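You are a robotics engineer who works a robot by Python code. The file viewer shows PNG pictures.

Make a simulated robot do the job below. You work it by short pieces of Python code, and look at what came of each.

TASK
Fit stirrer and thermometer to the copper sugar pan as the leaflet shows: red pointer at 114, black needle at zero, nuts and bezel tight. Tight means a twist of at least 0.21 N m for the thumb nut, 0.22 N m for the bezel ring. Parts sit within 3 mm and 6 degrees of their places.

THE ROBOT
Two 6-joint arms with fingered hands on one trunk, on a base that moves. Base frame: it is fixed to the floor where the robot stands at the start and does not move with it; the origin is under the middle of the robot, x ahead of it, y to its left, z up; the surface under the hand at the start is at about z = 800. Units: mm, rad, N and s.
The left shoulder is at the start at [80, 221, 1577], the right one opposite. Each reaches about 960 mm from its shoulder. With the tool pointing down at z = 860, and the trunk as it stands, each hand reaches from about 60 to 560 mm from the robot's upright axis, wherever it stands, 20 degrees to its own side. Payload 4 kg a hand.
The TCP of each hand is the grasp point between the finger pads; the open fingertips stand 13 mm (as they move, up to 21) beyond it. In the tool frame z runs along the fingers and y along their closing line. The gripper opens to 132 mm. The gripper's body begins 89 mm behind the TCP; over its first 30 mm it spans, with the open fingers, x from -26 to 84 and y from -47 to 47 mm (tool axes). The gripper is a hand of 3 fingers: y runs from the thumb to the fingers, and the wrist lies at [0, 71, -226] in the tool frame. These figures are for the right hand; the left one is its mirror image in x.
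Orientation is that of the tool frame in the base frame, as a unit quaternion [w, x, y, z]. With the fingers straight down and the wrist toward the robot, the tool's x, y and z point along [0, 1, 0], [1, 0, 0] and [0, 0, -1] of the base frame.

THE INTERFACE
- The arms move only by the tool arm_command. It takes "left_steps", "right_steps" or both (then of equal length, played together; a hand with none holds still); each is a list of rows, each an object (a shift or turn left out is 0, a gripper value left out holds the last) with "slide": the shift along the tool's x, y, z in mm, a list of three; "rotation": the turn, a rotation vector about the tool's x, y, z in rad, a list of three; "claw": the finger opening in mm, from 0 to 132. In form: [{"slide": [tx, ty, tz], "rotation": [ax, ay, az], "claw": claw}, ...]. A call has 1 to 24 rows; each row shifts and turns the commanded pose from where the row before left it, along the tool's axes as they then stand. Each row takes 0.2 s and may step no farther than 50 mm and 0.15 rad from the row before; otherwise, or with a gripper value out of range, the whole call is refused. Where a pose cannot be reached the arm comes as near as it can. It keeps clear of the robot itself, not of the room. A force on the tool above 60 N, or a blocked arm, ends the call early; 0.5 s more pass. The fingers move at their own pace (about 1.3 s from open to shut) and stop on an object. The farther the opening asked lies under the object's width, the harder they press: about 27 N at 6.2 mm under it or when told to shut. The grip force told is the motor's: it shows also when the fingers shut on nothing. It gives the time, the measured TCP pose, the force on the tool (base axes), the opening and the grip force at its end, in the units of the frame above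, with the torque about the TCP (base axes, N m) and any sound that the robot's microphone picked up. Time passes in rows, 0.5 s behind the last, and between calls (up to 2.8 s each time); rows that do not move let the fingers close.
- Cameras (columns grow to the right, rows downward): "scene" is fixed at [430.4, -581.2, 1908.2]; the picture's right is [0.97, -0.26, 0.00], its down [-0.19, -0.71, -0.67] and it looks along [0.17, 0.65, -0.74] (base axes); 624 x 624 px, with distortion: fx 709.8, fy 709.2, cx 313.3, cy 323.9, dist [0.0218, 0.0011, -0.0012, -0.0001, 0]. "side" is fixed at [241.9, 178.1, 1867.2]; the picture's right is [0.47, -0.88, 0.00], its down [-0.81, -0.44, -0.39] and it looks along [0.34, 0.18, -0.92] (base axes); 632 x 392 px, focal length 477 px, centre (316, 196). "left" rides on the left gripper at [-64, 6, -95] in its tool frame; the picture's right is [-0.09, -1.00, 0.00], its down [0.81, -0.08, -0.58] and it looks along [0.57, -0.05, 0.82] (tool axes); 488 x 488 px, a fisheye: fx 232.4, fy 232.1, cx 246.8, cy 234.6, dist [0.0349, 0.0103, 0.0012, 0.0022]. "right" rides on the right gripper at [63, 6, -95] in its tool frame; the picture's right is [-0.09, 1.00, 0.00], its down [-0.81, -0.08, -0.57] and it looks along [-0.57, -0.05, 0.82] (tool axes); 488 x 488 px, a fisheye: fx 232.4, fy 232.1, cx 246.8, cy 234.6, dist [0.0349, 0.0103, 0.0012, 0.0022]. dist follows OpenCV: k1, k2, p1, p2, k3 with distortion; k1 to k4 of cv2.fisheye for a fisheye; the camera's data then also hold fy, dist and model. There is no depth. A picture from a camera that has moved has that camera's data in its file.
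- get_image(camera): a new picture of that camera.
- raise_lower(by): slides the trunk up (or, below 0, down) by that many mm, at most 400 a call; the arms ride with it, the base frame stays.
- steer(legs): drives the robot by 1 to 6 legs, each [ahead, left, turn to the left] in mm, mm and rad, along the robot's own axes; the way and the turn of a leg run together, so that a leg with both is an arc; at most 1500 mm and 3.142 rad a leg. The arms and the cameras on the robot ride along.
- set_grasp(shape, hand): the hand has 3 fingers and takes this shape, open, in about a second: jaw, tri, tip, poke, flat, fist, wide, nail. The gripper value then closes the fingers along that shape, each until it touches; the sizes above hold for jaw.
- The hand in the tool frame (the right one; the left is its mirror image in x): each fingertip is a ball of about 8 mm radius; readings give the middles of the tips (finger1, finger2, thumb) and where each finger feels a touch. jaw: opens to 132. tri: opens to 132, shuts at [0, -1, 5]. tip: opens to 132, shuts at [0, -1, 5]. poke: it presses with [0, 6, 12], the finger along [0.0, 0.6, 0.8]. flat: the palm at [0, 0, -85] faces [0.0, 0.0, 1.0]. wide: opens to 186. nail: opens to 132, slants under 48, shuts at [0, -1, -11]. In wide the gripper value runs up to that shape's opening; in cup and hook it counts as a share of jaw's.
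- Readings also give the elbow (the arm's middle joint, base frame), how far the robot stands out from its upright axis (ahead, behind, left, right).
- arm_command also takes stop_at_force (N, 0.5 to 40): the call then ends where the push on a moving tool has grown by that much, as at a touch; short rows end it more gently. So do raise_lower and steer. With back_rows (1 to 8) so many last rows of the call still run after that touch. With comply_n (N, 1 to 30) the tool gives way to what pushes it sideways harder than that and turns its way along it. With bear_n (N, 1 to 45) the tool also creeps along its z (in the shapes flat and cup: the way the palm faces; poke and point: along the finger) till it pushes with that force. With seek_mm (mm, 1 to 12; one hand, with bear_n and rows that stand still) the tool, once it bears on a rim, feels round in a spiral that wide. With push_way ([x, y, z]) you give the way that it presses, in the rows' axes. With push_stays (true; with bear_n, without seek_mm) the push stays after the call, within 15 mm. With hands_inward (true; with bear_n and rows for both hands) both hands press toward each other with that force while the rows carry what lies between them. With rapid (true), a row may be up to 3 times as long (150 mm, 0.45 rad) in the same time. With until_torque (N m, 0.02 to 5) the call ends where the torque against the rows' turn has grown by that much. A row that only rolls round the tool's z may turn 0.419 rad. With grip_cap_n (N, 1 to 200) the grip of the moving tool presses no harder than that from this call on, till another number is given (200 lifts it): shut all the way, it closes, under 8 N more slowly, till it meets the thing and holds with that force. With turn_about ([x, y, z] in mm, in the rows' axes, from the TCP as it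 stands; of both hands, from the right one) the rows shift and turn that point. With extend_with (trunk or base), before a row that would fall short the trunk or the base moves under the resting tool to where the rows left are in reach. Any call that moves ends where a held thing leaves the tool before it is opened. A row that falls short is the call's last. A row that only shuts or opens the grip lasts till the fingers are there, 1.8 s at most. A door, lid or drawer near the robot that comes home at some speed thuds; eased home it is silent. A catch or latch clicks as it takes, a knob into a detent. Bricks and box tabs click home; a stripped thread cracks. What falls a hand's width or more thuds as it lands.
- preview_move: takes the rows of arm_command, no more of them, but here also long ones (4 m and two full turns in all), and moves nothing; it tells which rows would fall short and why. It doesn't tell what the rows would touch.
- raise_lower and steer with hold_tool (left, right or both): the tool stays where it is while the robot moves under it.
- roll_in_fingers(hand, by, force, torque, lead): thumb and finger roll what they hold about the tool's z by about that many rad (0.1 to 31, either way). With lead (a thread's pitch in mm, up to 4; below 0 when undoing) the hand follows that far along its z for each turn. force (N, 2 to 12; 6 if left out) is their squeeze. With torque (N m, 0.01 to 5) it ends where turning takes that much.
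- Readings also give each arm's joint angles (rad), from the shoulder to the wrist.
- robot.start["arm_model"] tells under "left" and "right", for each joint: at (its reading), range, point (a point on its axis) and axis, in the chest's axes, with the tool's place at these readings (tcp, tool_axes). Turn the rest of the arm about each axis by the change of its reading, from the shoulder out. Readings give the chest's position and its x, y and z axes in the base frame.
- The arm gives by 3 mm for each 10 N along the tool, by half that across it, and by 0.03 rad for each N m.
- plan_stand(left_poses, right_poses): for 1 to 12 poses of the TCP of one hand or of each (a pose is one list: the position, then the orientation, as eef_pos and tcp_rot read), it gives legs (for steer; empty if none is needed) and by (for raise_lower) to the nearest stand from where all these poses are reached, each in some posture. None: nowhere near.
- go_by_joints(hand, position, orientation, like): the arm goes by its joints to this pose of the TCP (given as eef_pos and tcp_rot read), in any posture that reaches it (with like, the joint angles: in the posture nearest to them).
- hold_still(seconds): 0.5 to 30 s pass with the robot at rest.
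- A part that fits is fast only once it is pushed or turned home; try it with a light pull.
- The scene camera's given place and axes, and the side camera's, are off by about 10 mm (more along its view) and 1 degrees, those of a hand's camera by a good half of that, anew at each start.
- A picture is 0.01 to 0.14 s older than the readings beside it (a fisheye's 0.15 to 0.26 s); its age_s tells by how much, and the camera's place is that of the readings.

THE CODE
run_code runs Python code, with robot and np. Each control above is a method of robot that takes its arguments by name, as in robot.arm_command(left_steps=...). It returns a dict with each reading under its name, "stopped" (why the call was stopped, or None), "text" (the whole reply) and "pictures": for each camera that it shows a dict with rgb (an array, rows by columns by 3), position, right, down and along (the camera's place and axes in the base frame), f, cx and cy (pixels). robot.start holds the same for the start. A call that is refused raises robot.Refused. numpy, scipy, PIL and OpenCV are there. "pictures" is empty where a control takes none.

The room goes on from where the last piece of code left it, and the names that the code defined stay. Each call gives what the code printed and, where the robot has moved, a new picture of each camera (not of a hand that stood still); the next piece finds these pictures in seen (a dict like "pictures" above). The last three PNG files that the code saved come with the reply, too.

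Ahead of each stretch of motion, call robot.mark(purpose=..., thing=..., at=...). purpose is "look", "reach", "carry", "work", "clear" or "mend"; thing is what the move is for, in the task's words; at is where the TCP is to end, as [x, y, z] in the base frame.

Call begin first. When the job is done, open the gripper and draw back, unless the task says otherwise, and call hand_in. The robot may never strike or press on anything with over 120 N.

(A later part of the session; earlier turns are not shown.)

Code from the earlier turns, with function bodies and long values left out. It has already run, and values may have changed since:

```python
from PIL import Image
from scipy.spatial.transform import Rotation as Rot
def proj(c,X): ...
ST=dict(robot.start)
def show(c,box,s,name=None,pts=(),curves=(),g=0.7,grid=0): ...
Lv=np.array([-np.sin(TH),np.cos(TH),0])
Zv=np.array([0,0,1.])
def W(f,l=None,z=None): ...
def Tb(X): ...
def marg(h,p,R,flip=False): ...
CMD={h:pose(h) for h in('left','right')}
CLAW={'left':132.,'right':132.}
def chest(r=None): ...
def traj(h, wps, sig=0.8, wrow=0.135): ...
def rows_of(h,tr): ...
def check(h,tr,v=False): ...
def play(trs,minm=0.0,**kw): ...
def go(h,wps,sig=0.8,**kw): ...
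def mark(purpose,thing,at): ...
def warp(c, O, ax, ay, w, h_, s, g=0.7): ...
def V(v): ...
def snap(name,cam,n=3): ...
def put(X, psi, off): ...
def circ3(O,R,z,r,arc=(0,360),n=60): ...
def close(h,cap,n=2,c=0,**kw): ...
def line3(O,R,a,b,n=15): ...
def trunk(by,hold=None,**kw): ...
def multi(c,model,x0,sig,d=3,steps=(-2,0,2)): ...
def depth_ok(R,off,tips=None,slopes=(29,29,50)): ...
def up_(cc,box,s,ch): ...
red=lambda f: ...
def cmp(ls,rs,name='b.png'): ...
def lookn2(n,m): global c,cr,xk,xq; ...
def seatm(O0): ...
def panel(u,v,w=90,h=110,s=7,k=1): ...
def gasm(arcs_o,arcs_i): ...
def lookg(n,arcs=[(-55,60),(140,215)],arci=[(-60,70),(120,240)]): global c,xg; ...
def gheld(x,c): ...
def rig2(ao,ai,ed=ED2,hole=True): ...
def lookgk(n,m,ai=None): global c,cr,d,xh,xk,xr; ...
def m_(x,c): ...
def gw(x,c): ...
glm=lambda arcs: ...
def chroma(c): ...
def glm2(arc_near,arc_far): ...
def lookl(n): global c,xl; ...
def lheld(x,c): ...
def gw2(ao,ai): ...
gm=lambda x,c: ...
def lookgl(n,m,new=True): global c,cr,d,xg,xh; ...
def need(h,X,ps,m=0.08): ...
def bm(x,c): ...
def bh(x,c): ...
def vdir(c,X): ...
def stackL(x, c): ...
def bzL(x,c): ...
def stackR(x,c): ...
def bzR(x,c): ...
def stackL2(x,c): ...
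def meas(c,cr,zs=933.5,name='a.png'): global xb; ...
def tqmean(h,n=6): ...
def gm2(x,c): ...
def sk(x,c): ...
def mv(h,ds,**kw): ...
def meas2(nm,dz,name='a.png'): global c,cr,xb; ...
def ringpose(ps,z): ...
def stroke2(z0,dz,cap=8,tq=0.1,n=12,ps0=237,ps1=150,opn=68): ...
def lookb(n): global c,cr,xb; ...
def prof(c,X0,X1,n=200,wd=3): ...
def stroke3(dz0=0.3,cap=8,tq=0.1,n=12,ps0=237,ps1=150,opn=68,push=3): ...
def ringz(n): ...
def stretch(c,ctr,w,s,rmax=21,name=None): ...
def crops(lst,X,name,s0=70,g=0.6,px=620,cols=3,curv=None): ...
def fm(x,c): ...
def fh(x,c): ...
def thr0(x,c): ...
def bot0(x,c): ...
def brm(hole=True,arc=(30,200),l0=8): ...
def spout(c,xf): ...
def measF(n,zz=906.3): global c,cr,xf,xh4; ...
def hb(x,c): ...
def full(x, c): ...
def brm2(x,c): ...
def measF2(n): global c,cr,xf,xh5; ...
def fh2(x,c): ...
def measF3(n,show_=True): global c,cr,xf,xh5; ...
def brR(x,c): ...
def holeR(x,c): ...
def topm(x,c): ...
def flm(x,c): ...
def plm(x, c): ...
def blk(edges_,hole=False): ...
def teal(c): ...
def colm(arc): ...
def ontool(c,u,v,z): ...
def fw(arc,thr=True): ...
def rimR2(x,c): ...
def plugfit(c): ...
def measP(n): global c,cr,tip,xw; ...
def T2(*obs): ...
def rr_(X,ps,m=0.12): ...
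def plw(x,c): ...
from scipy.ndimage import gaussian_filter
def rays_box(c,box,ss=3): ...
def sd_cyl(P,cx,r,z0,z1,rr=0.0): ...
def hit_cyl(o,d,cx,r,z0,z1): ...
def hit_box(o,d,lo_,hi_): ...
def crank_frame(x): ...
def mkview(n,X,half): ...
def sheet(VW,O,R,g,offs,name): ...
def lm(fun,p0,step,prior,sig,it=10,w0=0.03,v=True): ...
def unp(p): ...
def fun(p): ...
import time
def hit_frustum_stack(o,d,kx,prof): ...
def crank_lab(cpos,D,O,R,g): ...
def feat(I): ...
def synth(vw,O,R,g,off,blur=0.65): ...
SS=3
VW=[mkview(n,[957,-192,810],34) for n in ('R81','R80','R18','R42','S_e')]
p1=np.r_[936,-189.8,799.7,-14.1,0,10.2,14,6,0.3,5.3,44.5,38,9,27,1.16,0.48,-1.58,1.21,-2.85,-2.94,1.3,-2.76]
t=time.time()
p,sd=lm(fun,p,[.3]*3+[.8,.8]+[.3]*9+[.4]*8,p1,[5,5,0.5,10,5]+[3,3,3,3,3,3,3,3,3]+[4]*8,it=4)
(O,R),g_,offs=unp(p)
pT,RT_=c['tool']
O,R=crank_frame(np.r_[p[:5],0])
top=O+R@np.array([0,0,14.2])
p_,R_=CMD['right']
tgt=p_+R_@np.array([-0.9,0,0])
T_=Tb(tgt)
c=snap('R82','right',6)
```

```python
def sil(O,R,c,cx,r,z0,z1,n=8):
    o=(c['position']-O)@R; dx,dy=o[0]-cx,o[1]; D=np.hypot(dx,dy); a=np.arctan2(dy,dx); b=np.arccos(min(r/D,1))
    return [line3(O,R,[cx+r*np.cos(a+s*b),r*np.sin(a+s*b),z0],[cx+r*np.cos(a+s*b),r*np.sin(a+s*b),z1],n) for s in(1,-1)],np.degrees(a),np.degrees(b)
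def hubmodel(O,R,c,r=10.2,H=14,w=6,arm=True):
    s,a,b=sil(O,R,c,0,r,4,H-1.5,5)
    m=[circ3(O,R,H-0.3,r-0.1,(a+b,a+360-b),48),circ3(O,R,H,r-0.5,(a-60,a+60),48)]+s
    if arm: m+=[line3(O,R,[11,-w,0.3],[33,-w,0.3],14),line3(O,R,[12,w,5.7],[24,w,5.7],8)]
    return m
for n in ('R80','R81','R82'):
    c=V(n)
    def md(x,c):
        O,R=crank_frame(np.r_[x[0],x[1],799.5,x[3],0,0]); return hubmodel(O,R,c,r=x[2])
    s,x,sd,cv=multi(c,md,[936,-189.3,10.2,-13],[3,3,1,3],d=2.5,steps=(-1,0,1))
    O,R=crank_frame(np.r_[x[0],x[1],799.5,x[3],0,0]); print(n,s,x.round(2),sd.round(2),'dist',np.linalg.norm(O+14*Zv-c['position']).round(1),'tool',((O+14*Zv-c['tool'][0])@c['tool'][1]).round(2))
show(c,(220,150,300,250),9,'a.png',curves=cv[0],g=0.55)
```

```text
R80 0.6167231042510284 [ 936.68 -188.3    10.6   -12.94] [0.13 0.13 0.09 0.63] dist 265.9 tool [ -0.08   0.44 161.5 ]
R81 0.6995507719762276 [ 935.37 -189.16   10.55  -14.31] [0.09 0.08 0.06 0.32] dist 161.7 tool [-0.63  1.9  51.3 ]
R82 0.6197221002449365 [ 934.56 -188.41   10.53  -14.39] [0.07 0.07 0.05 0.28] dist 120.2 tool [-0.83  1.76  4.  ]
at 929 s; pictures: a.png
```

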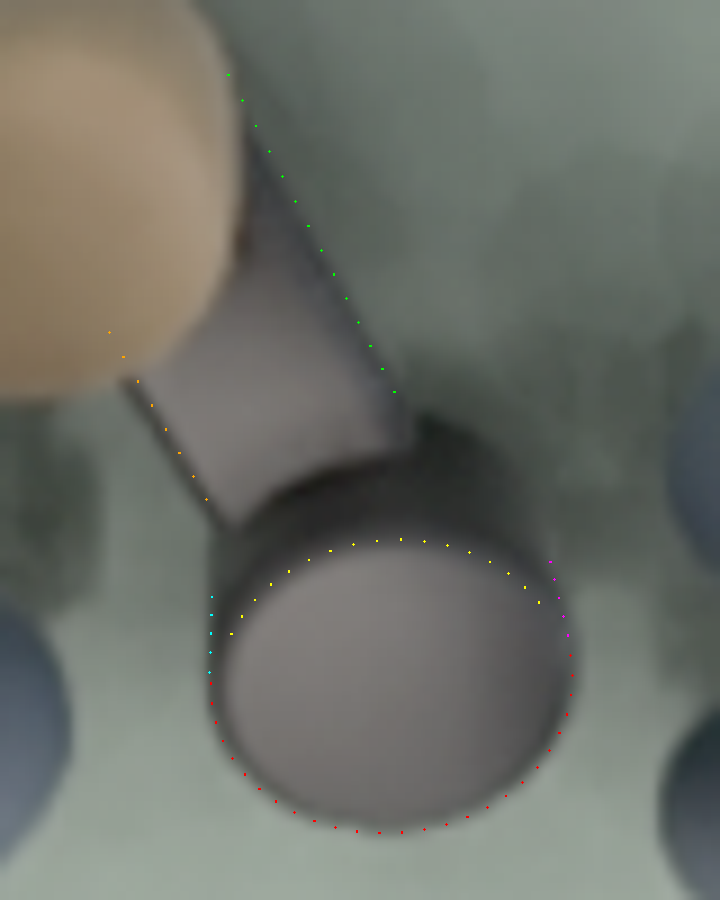

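```python
p_,R_=CMD['right']; keep=(p_+R_@np.array([-1.1,0,3.5]),R_)
d=Tb(keep[0]-p_)
r=mv('right',[d*0.6,d*0.4],stop_at_force=2.5); print(r['stopped'])
if not r['stopped']:
    close('right',14)
c=snap('R83','right',6); show(c,(190,130,350,280),6,'a.png',grid=10,g=0.55)
```

```text
right T [ 933.6 -188.   814.4] psi -126.1 tilt 0.1 d_cmd [-1.7 -1.2  0.4] 0.2 deg F [0.2 0.7 0. ] Tq [ 0.01 -0.02 -0.01] gap 32.9 grip 0.0
None
right T [ 933.6 -188.   814.3] psi -126.1 tilt 0.1 d_cmd [-1.8 -1.2  0.3] 0.2 deg F [ 0.1  0.2 -0.8] Tq [ 0.01  0.01 -0.01] gap 12.8 grip 9.6
[[12.6, 16.2, 5.2], [-12.0, 13.7, 5.0], [0.3, -13.9, 4.4]] [[8.2, 11.3, 3.7], [-7.0, 10.1, 3.2], [-0.4, -7.9, 3.4]]
at 932 s; pictures: scene, right, side, a.png
```

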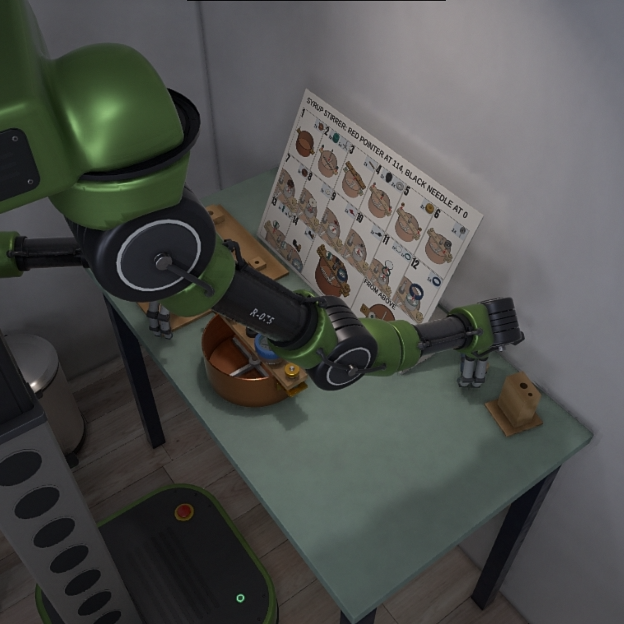

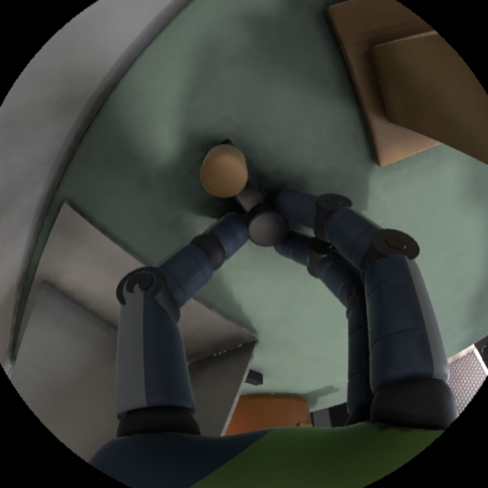

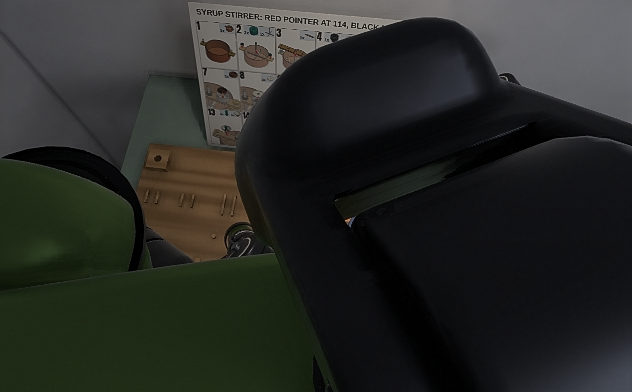

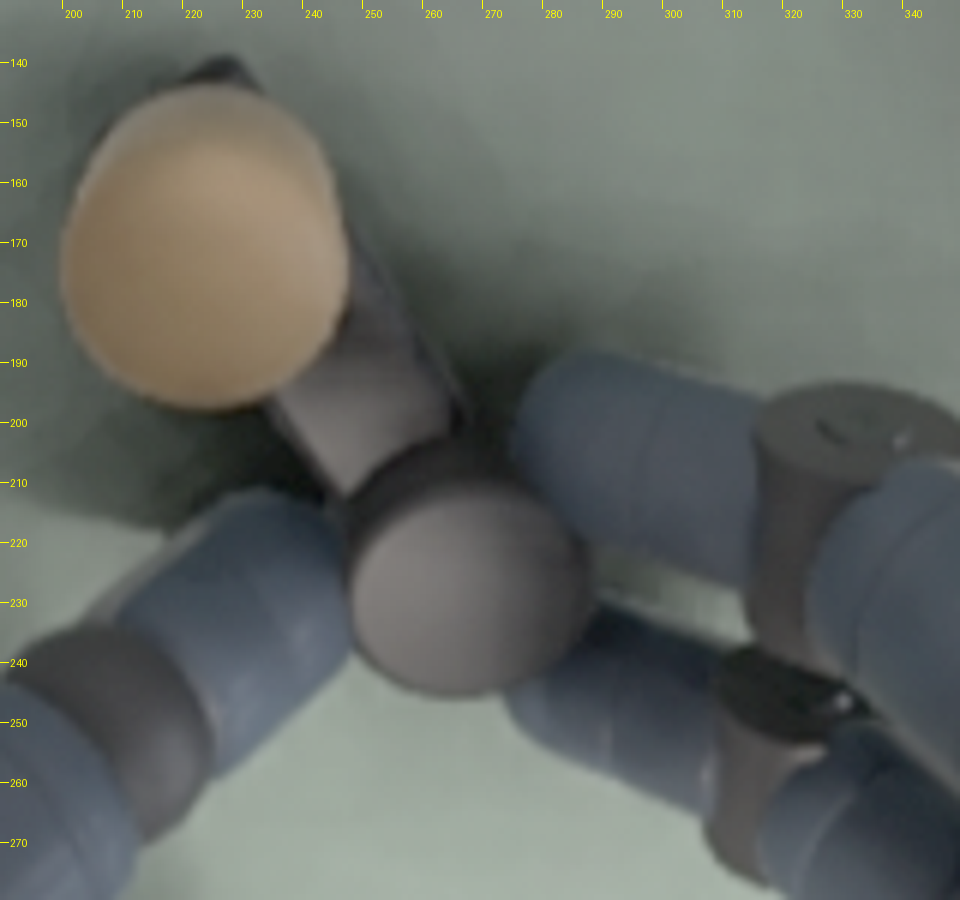

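```python
mark('carry','crank',W([617,78,966]))
trunk(110)
c=snap('R84','right',6); show(c,(190,130,350,280),6,'a.png',grid=10,g=0.55); print(ST['right_fingertips'],ST['right_touch'])
```

```text
trunk 108.70000000000005 1583.3
left T [535.3 235.7 986.3] psi -144.6 tilt 0.3 d_cmd [ 0.3 -2.3 -0.2] 0.7 deg F [ 0.4 -0.1  0.3] Tq [ 0.   -0.02  0.03] gap 99.6 grip 0.0
right T [ 932.6 -188.7  925.6] psi -126.1 tilt 0.2 d_cmd [-2.8 -1.9  2.9] 0.2 deg F [ 0.4 -0.5 -0.2] Tq [-0.03  0.01  0.02] gap 12.7 grip 9.7
[[12.6, 16.2, 5.2], [-12.0, 13.7, 5.0], [0.3, -13.9, 4.4]] [[8.0, 10.9, 3.6], [-6.9, 10.6, 3.7], [0.0, -7.8, 3.4]]
at 934 s; pictures: scene, right, left, side, a.png
```

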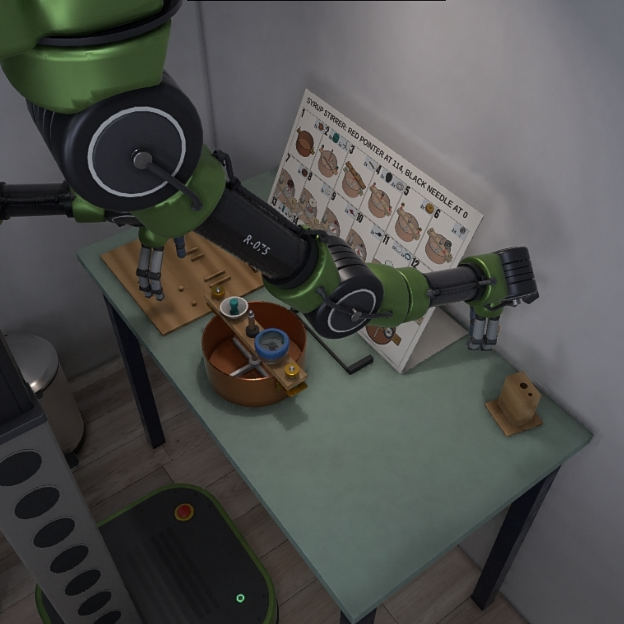

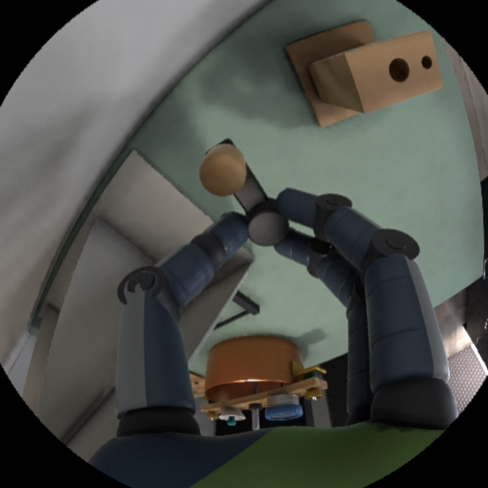

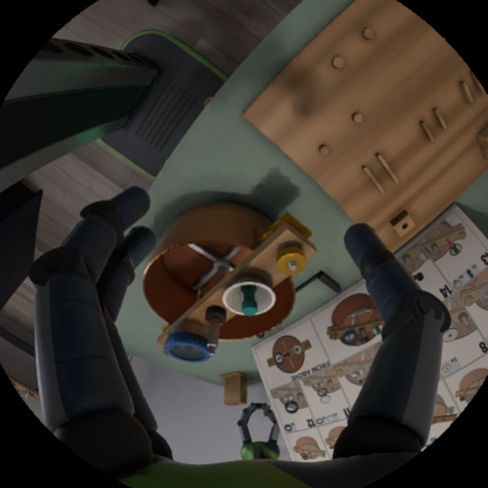

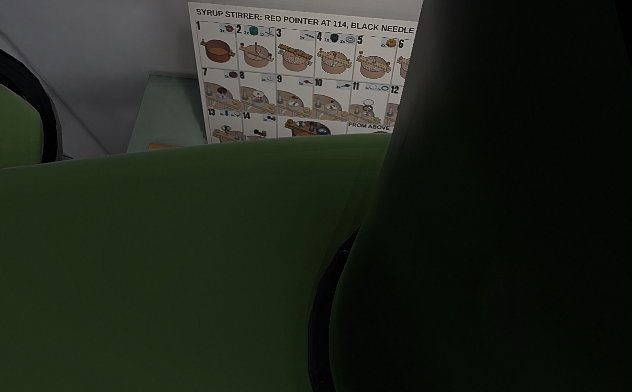

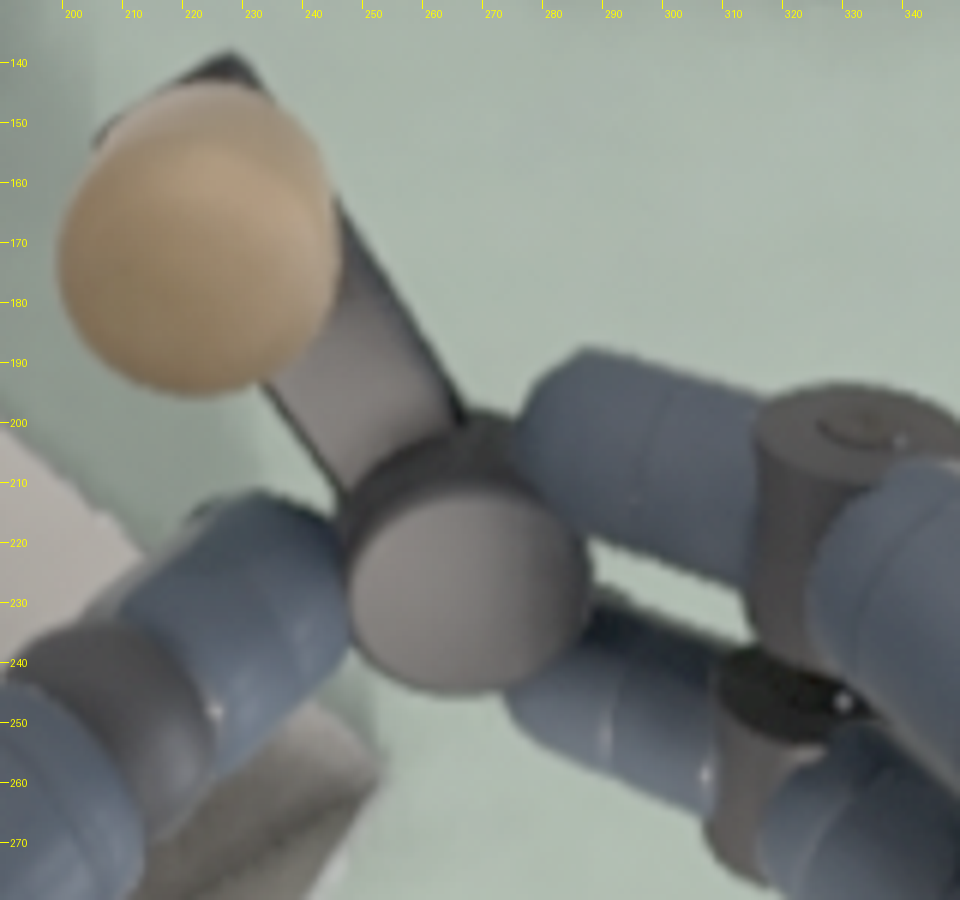

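```python
def crank_held(c,x):  # x: tool xyz of hub top centre, arm angle from tool x toward tool -y (deg), pitch (arm down +), roll
    p,R=c['tool']; Rc=R@np.diag([1,-1,-1.])@Rot.from_euler('ZYX',np.radians(x[3:6])).as_matrix()
    return p+R@np.array(x[:3])-Rc@np.array([0,0,14.]),Rc
def cm_full(O,R,c,r=10.5,H=14,w=6.1):
    s,a,b=sil(O,R,c,0,r,4,H-1.5,5)
    m=[circ3(O,R,H-0.3,r-0.1,(a+b,a+360-b),48),circ3(O,R,H,r-0.5,(a-60,a+60),48)]
    m+=[line3(O,R,[11,-w,0.3],[30,-w,0.3],14),line3(O,R,[40,-w,0.3],[44,-w,0.3],4),line3(O,R,[12,w,5.7],[22,w,5.7],8),line3(O,R,[44.7,-5,0.3],[44.7,-1,0.3],4)]
    s2,a2,b2=sil(O,R,c,38,9.1,10,24,5); m+=[circ3(O+R@np.array([38,0,0]),R,25,8.9,(a2+b2,a2+360-b2),48)]
    return m
res={}
for n in ('R82','R83','R84'):
    c=V(n)
    md=lambda x,c: cm_full(*crank_held(c,x),c)
    z0=4.0 if n=='R82' else 0.5
    s,x,sd,cv=multi(c,md,[0.5,3,z0,24,0,0],[2,2,0.3,4,3,3],d=2.5,steps=(-1,0,1)); res[n]=x
    print(n,round(s,2),x.round(2),sd.round(2))
show(c,(190,130,300,255),8,'a.png',curves=cv[0],g=0.55)
cl=snap('L185','left',6)
# leaflet, rectified
e1=-Lv; up=W([983,0,1133])-W([840,0,803]); up/=np.linalg.norm(up); ctr=W([840,20,803])+up*75
Image.fromarray(warp(cl,ctr,e1,up,260,150,5,0.7)).save('b.png')
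```

```text
Traceback (most recent call last):
  File "code147", line 9, in multi
    x=np.array(x0,float); x[0]+=a; x[1]+=b; r=fitmodel([c],model,x,sig,d=d,it=4); s=score(c,model,r[0])
                                              ~~~~~~~~^^^^^^^^^^^^^^^^^^^^^^^^^^
  File "code23", line 20, in fitmodel
    s=least_squares(g,x,x_scale=sig); x=s.x
  File "code23", line 19, in g
    r=f(x); return np.r_[np.sign(r)*np.sqrt(np.log1p(r*r)),(x-x0)/sig]
  File "code23", line 17, in f
    def f(x): return np.concatenate([((proj(c,pts(x,c)[0])-e[0])*e[1]).sum(1)*e[2]/0.5 for c,e in zip(views,E)])
                                       ~~~~~~~~~~~~~~~~~~~^~~~~
ValueError: operands could not be broadcast together with shapes (102,2) (103,2)
at 934 s; pictures: none, as the robot has not moved
```

```python
def arc3(O,R,z,r,a,b,n):
    t=np.radians(np.linspace(a,b,n)); return O+(np.stack([r*np.cos(t),r*np.sin(t),np.full(n,z)],1))@R.T,(np.stack([-np.sin(t),np.cos(t),0*t],1))@R.T
def cm_full(O,R,c,r=10.5,H=14,w=6.1):
    s,a,b=sil(O,R,c,0,r,4,H-1.5,5)
    m=[arc3(O,R,H-0.3,r-0.1,a+b,a+360-b,26),arc3(O,R,H,r-0.5,a-60,a+60,16)]
    m+=[line3(O,R,[11,-w,0.3],[30,-w,0.3],14),line3(O,R,[40,-w,0.3],[44,-w,0.3],4),line3(O,R,[12,w,5.7],[22,w,5.7],8),line3(O,R,[44.7,-5,0.3],[44.7,-1,0.3],4)]
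    s2,a2,b2=sil(O,R,c,38,9.1,10,24,5); m+=[arc3(O+R@np.array([38,0,0]),R,25,8.9,a2+b2,a2+360-b2,26)]
    return m
res={}
for n in ('R82','R83','R84'):
    c=V(n)
    md=lambda x,c: cm_full(*crank_held(c,x),c)
    z0=4.0 if n=='R82' else 0.5
    s,x,sd,cv=multi(c,md,[0.5,3,z0,24,0,0],[2,2,0.3,4,3,3],d=2.5,steps=(-1,0,1)); res[n]=x
    print(n,round(s,2),x.round(2),sd.round(2))
show(c,(190,130,300,255),8,'a.png',curves=cv[0],g=0.55)
cl=snap('L185','left',6)
e1=-Lv; up=W([983,0,1133])-W([840,0,803]); up/=np.linalg.norm(up); ctr=W([840,60,803])+up*75
Image.fromarray(warp(cl,ctr,e1,up,340,170,5,0.7)).save('b.png')
```

```text
R82 0.57 [-0.65  1.91  3.7  23.39 -1.73 -1.89] [0.16 0.09 0.23 0.2  0.25 0.32]
R83 0.45 [-0.35  3.99 -0.02 27.23 -0.16  1.6 ] [0.17 0.09 0.24 0.22 0.29 0.37]
R84 0.49 [-0.02  3.7  -0.21 26.54  1.18 -0.49] [0.15 0.1  0.23 0.22 0.31 0.33]
at 934 s; pictures: a.png, b.png
```

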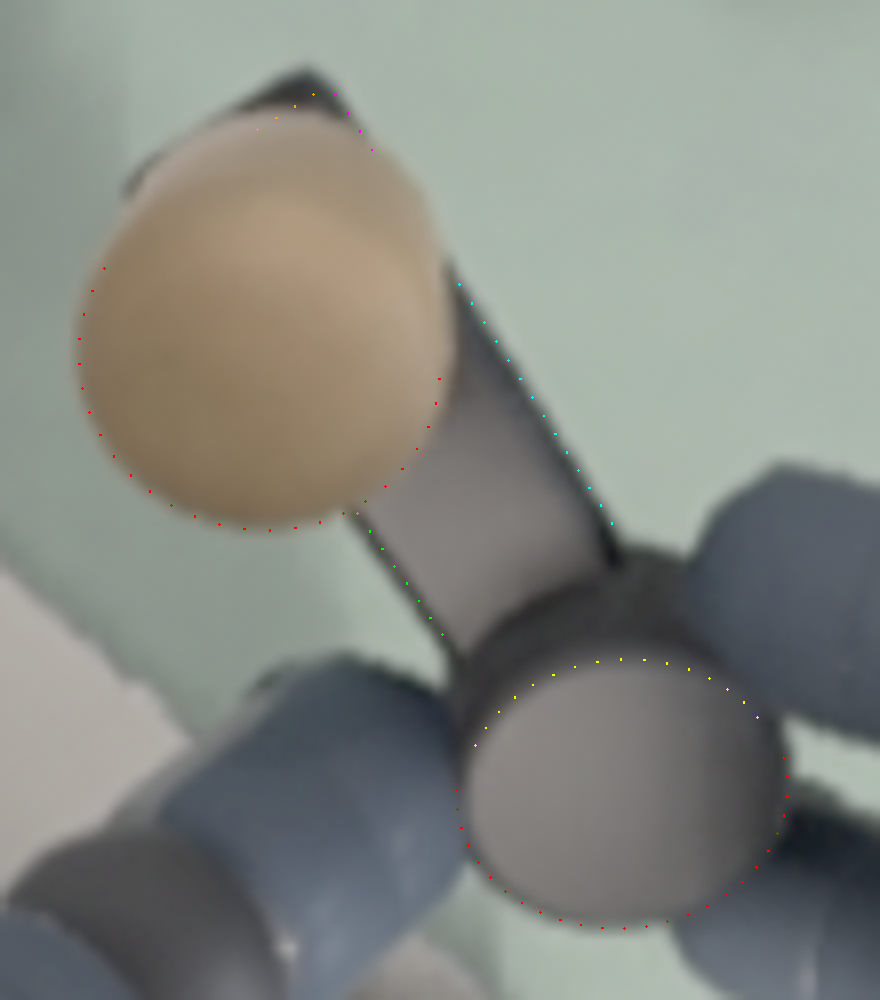

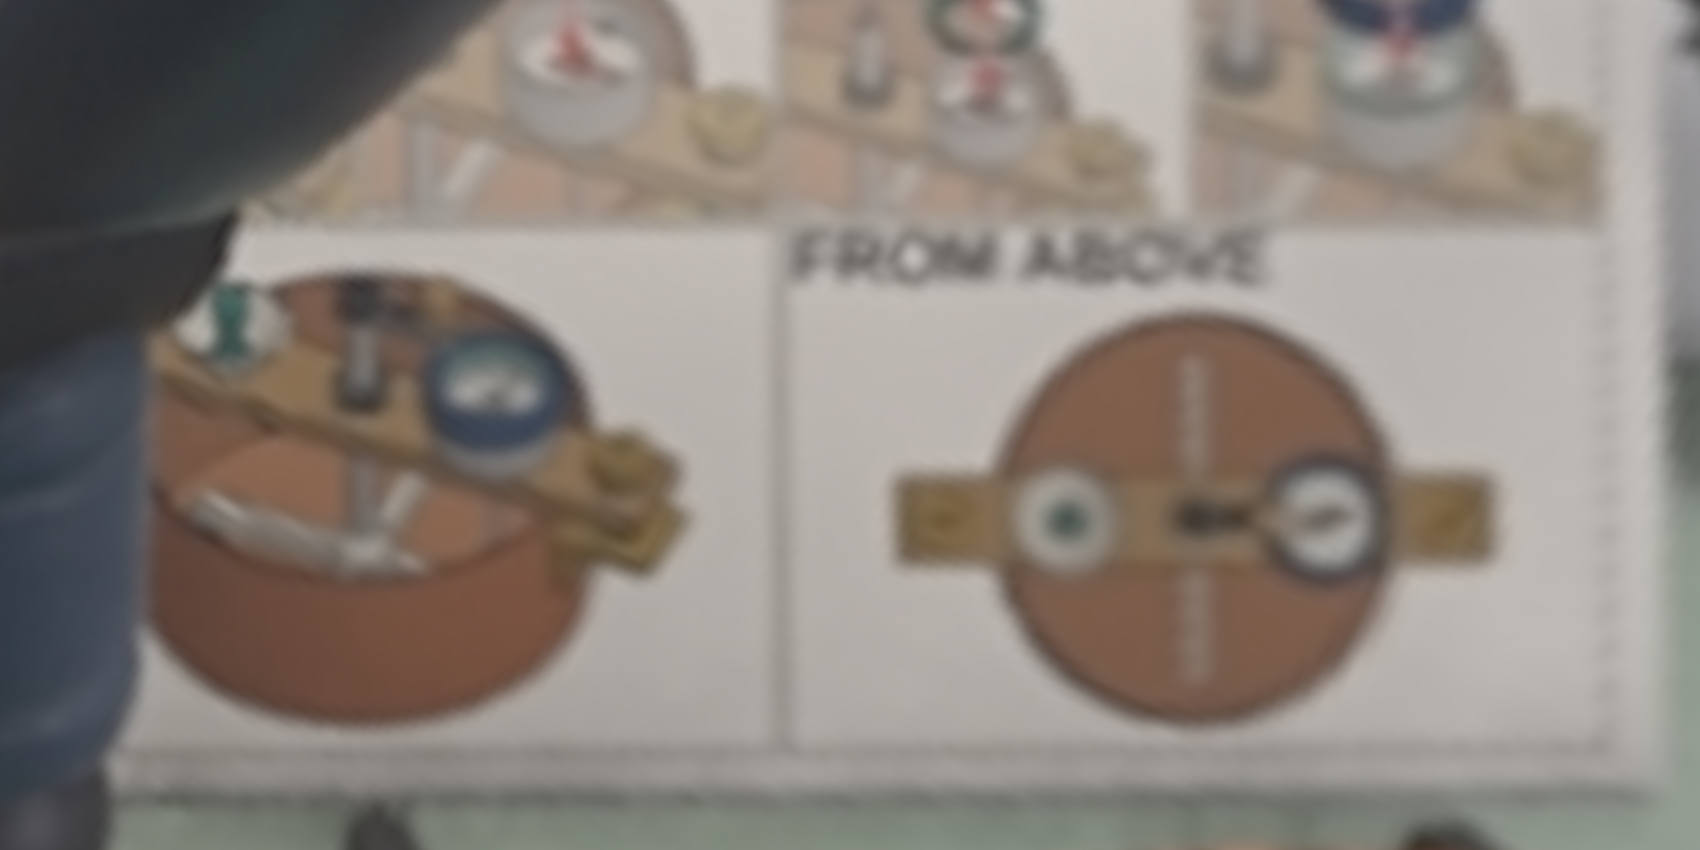

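```python
HUB=np.array([0.0,3.6,13.8])   # hub bottom centre in the tool frame
PS=154.6
ph,Rh=put([617,78,985],PS,HUB)
wp=[rr_([905,-197,930],-102)+(35,),rr_([858,-210,915],-60)+(35,),rr_([820,-217,895],-10)+(35,),rr_([795,-220,892],25)+(35,),rr_([765,-218,905],60)+(35,),rr_([700,-195,965],112)+(35,),rr_([645,-70,1012],142)+(35,),(W([620,55,1010]),Rh,25),(ph,Rh,10)]
tr=traj('right',wp,0.8,0.142); print(len(tr)); check('right',tr,True)
```

```text
43
[ 933. -187.  923.] -125 0 0.25 [ 0.11  0.55  0.73  0.72 -1.04  1.76]
[ 927. -190.  925.] -119 0 0.26 [ 0.12  0.54  0.75  0.73 -1.11  1.68]
[ 917. -193.  927.] -112 0 0.27 [ 0.13  0.54  0.76  0.73 -1.21  1.57]
[ 907. -196.  928.] -104 0 0.28 [ 0.15  0.54  0.77  0.72 -1.32  1.46]
[ 898. -199.  927.] -95 0 0.26 [ 0.15  0.54  0.75  0.71 -1.41  1.34]
[ 888. -202.  925.] -87 0 0.24 [ 0.16  0.55  0.73  0.68 -1.48  1.22]
[ 879. -204.  922.] -79 0 0.21 [ 0.16  0.57  0.7   0.64 -1.56  1.1 ]
[ 870. -207.  919.] -71 0 0.19 [ 0.16  0.58  0.67  0.6  -1.62  0.98]
[ 861. -209.  916.] -62 0 0.17 [ 0.16  0.58  0.64  0.54 -1.68  0.86]
[ 854. -211.  913.] -54 0 0.15 [ 0.15  0.59  0.62  0.48 -1.72  0.74]
[ 847. -212.  909.] -46 0 0.13 [ 0.14  0.6   0.59  0.41 -1.76  0.61]
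[ 841. -213.  906.] -38 0 0.12 [ 0.13  0.61  0.57  0.33 -1.79  0.49]
[ 835. -214.  903.] -30 1 0.11 [ 0.11  0.6   0.57  0.25 -1.81  0.37]
[ 829. -215.  900.] -21 1 0.12 [ 0.1   0.59  0.58  0.17 -1.84  0.25]
[ 822. -217.  897.] -13 1 0.14 [ 0.09  0.57  0.6   0.09 -1.85  0.13]
[ 816. -217.  895.] -5 1 0.13 [ 0.07  0.55  0.64  0.   -1.87  0.01]
[ 810. -218.  894.] 3 1 0.12 [ 0.05  0.52  0.7  -0.08 -1.89 -0.12]
[ 805. -219.  893.] 12 1 0.11 [ 0.04  0.48  0.75 -0.17 -1.9  -0.24]
[ 799. -219.  893.] 20 1 0.11 [ 0.02  0.44  0.82 -0.25 -1.9  -0.37]
[ 792. -220.  894.] 28 1 0.12 [ 0.    0.4   0.89 -0.33 -1.89 -0.5 ]
[ 785. -219.  896.] 36 1 0.13 [-0.02  0.35  0.97 -0.41 -1.88 -0.63]
[ 778. -219.  899.] 44 0 0.15 [-0.03  0.3   1.05 -0.48 -1.86 -0.77]
[ 771. -218.  903.] 53 0 0.18 [-0.05  0.26  1.12 -0.54 -1.83 -0.9 ]
[ 763. -217.  908.] 61 0 0.21 [-0.07  0.2   1.21 -0.59 -1.79 -1.02]
[ 754. -214.  916.] 69 0 0.25 [-0.09  0.14  1.31 -0.63 -1.76 -1.15]
[ 743. -210.  925.] 77 0 0.29 [-0.11  0.08  1.42 -0.67 -1.72 -1.28]
[ 733. -207.  935.] 86 0 0.34 [-0.13  0.03  1.51 -0.69 -1.67 -1.4 ]
[ 723. -203.  944.] 94 0 0.39 [-0.14 -0.03  1.6  -0.7  -1.61 -1.52]
[ 712. -199.  954.] 102 0 0.45 [-0.16 -0.09  1.69 -0.7  -1.55 -1.64]
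[ 702. -190.  963.] 110 0 0.50 [-0.18 -0.14  1.77 -0.69 -1.5  -1.74]
[ 689. -169.  974.] 118 0 0.52 [-0.25 -0.19  1.84 -0.68 -1.48 -1.82]
[ 676. -140.  986.] 125 0 0.52 [-0.35 -0.22  1.91 -0.67 -1.49 -1.86]
[ 662. -110.  997.] 132 0 0.51 [-0.45 -0.25  1.96 -0.66 -1.49 -1.9 ]
[ 650.  -80. 1007.] 139 0 0.50 [-0.55 -0.26  2.   -0.66 -1.51 -1.92]
[ 642.  -53. 1011.] 143 0 0.48 [-0.64 -0.25  2.   -0.66 -1.53 -1.92]
[ 637.  -28. 1011.] 146 0 0.46 [-0.72 -0.23  1.99 -0.67 -1.55 -1.9 ]
[ 632.   -3. 1011.] 149 0 0.44 [-0.79 -0.2   1.96 -0.67 -1.56 -1.89]
[ 627.   22. 1011.] 151 0 0.43 [-0.85 -0.17  1.93 -0.68 -1.58 -1.87]
[ 622.   44. 1009.] 153 0 0.42 [-0.9  -0.14  1.9  -0.68 -1.58 -1.86]
[ 620.   60. 1007.] 154 0 0.42 [-0.93 -0.11  1.87 -0.68 -1.59 -1.84]
[ 620.   69. 1003.] 155 0 0.42 [-0.95 -0.09  1.84 -0.68 -1.59 -1.82]
[ 620.   75. 1000.] 155 0 0.42 [-0.96 -0.08  1.82 -0.69 -1.59 -1.81]
[620.  76. 999.] 155 0 0.42 [-0.96 -0.08  1.81 -0.69 -1.59 -1.81]
at 934 s; pictures: none, as the robot has not moved
```

```python
pe,Re=put([617,78,951],PS,HUB)
sub=tr[1::2]+[(pe,Re,CLAW['right'])]
print(len(sub))
r=robot.preview_move(right_steps=rows_of('right',sub)); print(r['text'])
for h,(p_,R_) in (('left',CMD['left']),('right',(pe,Re))): print(h,Tb(p_+R_@np.array([0,71,-226.])))
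```

```text
22
every row is in reach
right fingertips at the last pose, as now bent (base frame): [[529.0, 292.0, 962.0], [533.0, 315.0, 962.0], [560.0, 302.0, 963.0]]
left [ 477.56  196.27 1212.5 ]
right [ 556.12  106.91 1190.8 ]
at 934 s; pictures: scene, side
```

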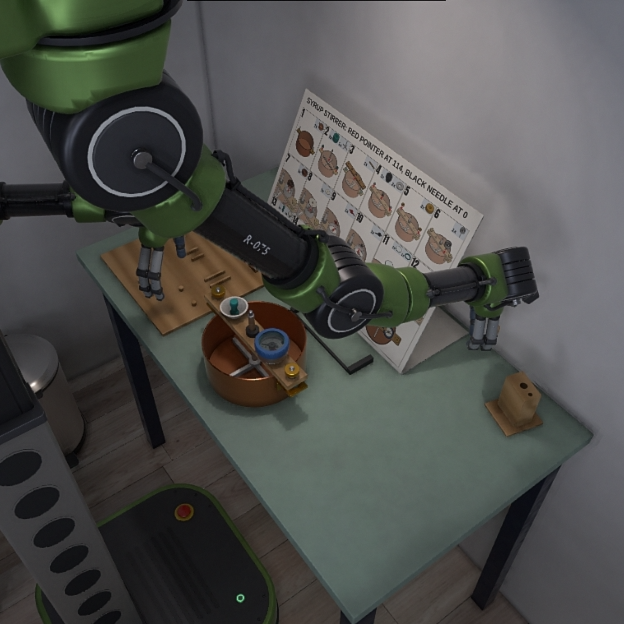

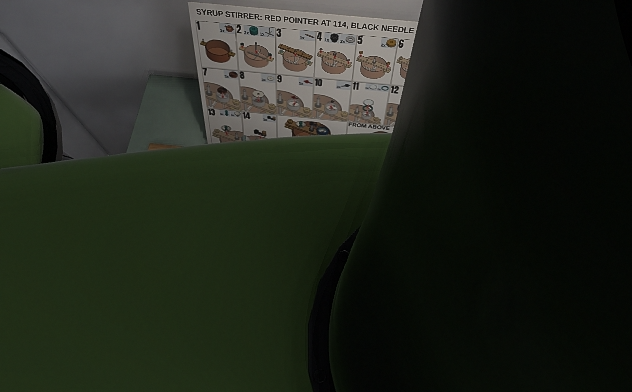

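```python
u=W([-0.66,0.75,0])
sub=tr[3::4]+[(pe,Re,0)]+[(pe+u*k,Re,0) for k in (8,16,24,32,40,50,60,80)]
print(len(sub))
r=robot.preview_move(right_steps=rows_of('right',sub)); print(r['text'])
```

```text
19
right hand would fall short: row 16, 17, 18, 19 (row 16: the arm would meet the other arm; short by 3.0 mm and 0.0 rad; the last pose is in reach with the trunk moved by -150.0 mm; with extend_with the robot looks for a place from which the rows are in reach)
right fingertips at the last pose, as now bent (base frame): [[459.0, 328.0, 962.0], [462.0, 352.0, 962.0], [489.0, 338.0, 963.0]]
at 934 s; pictures: scene, side
```

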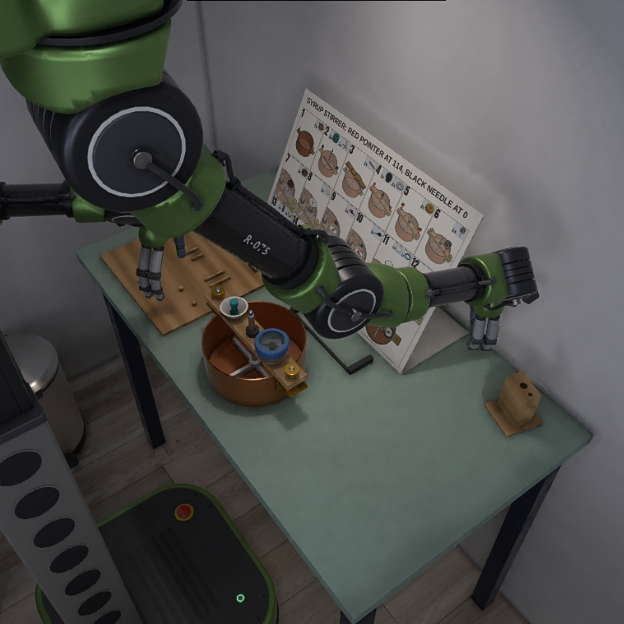

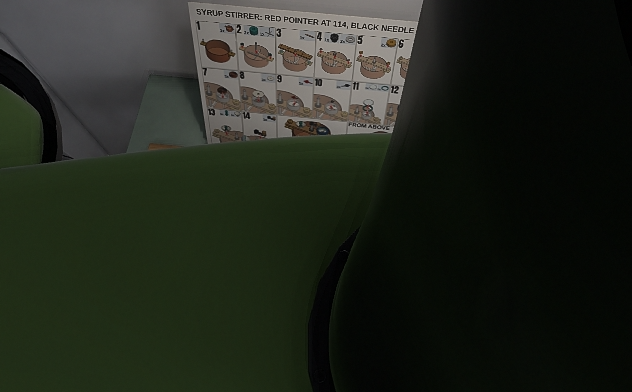

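```python
r=play({'right':tr},minm=0.05); print(r['stopped'])
c=snap('R85','right',6); cl=snap('L186','left',6)
show(c,(170,110,360,290),5,'a.png',grid=10,g=0.6)
u,v=proj(cl,W([617,78,965])[None])[0]; show(cl,(u-45,v-50,u+45,v+40),11,'b.png',grid=10,g=0.6); print(ST['right_touch'])
```

```text
right T [ 619.2   76.5 1002.5] psi 154.2 tilt 0.2 d_cmd [-1.1  0.1  3.7] 0.5 deg F [-0.3 -0.5 -0.1] Tq [ 0.   -0.02 -0.01] gap 13.1 grip 10.0
None
[[7.7, 11.2, 3.1], [-8.6, 8.6, 3.9], [0.2, -8.4, 1.5]]
at 943 s; pictures: scene, right, side, a.png, b.png
```

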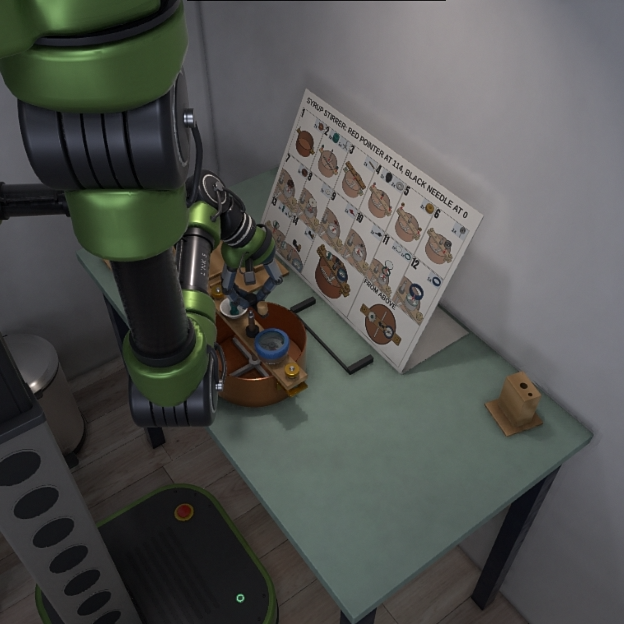

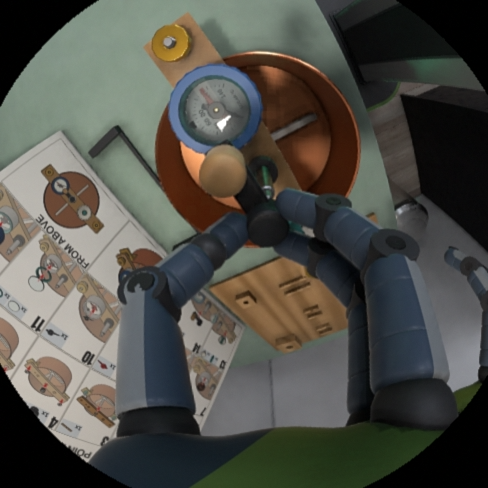

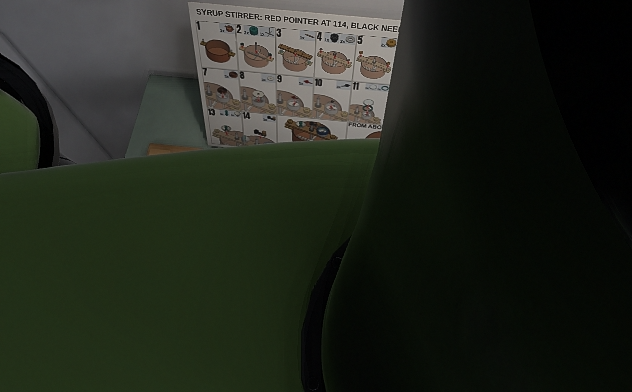

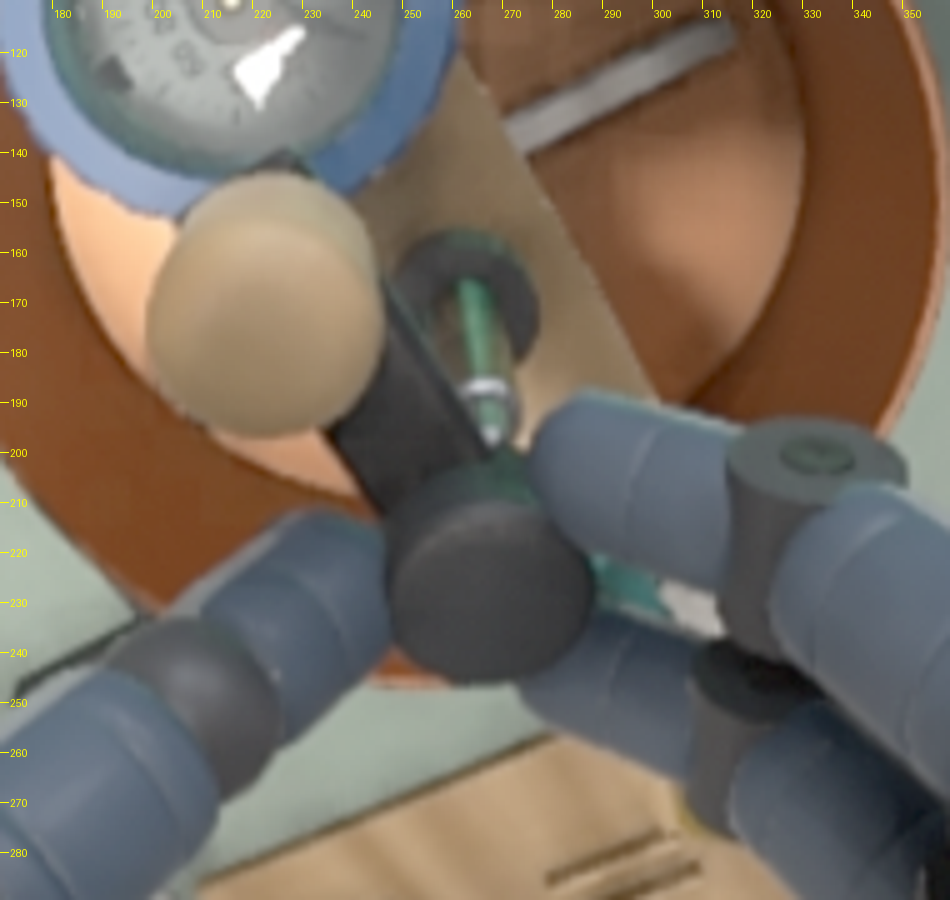

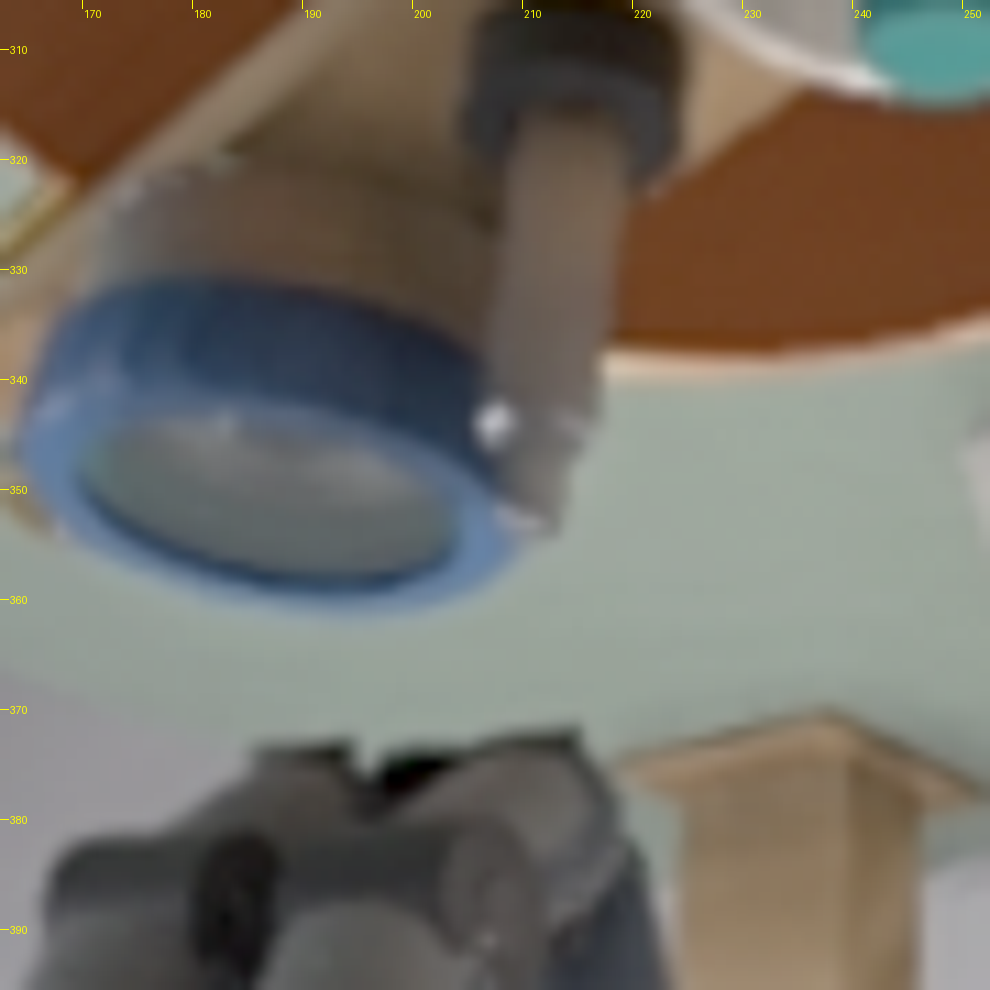

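```python
c=snap('R85','right',10)
show(c,(240,148,295,215),14,'a.png',grid=5,g=0.55)
s_=snap('S_f','scene',8); show(s_,(222,275,292,345),14,'b.png',grid=5,g=0.55)
cl=snap('L186','left',10); show(cl,(180,335,235,400),14,'c.png',grid=5,g=0.5)
```

```text
at 943 s; pictures: a.png, b.png, c.png
```

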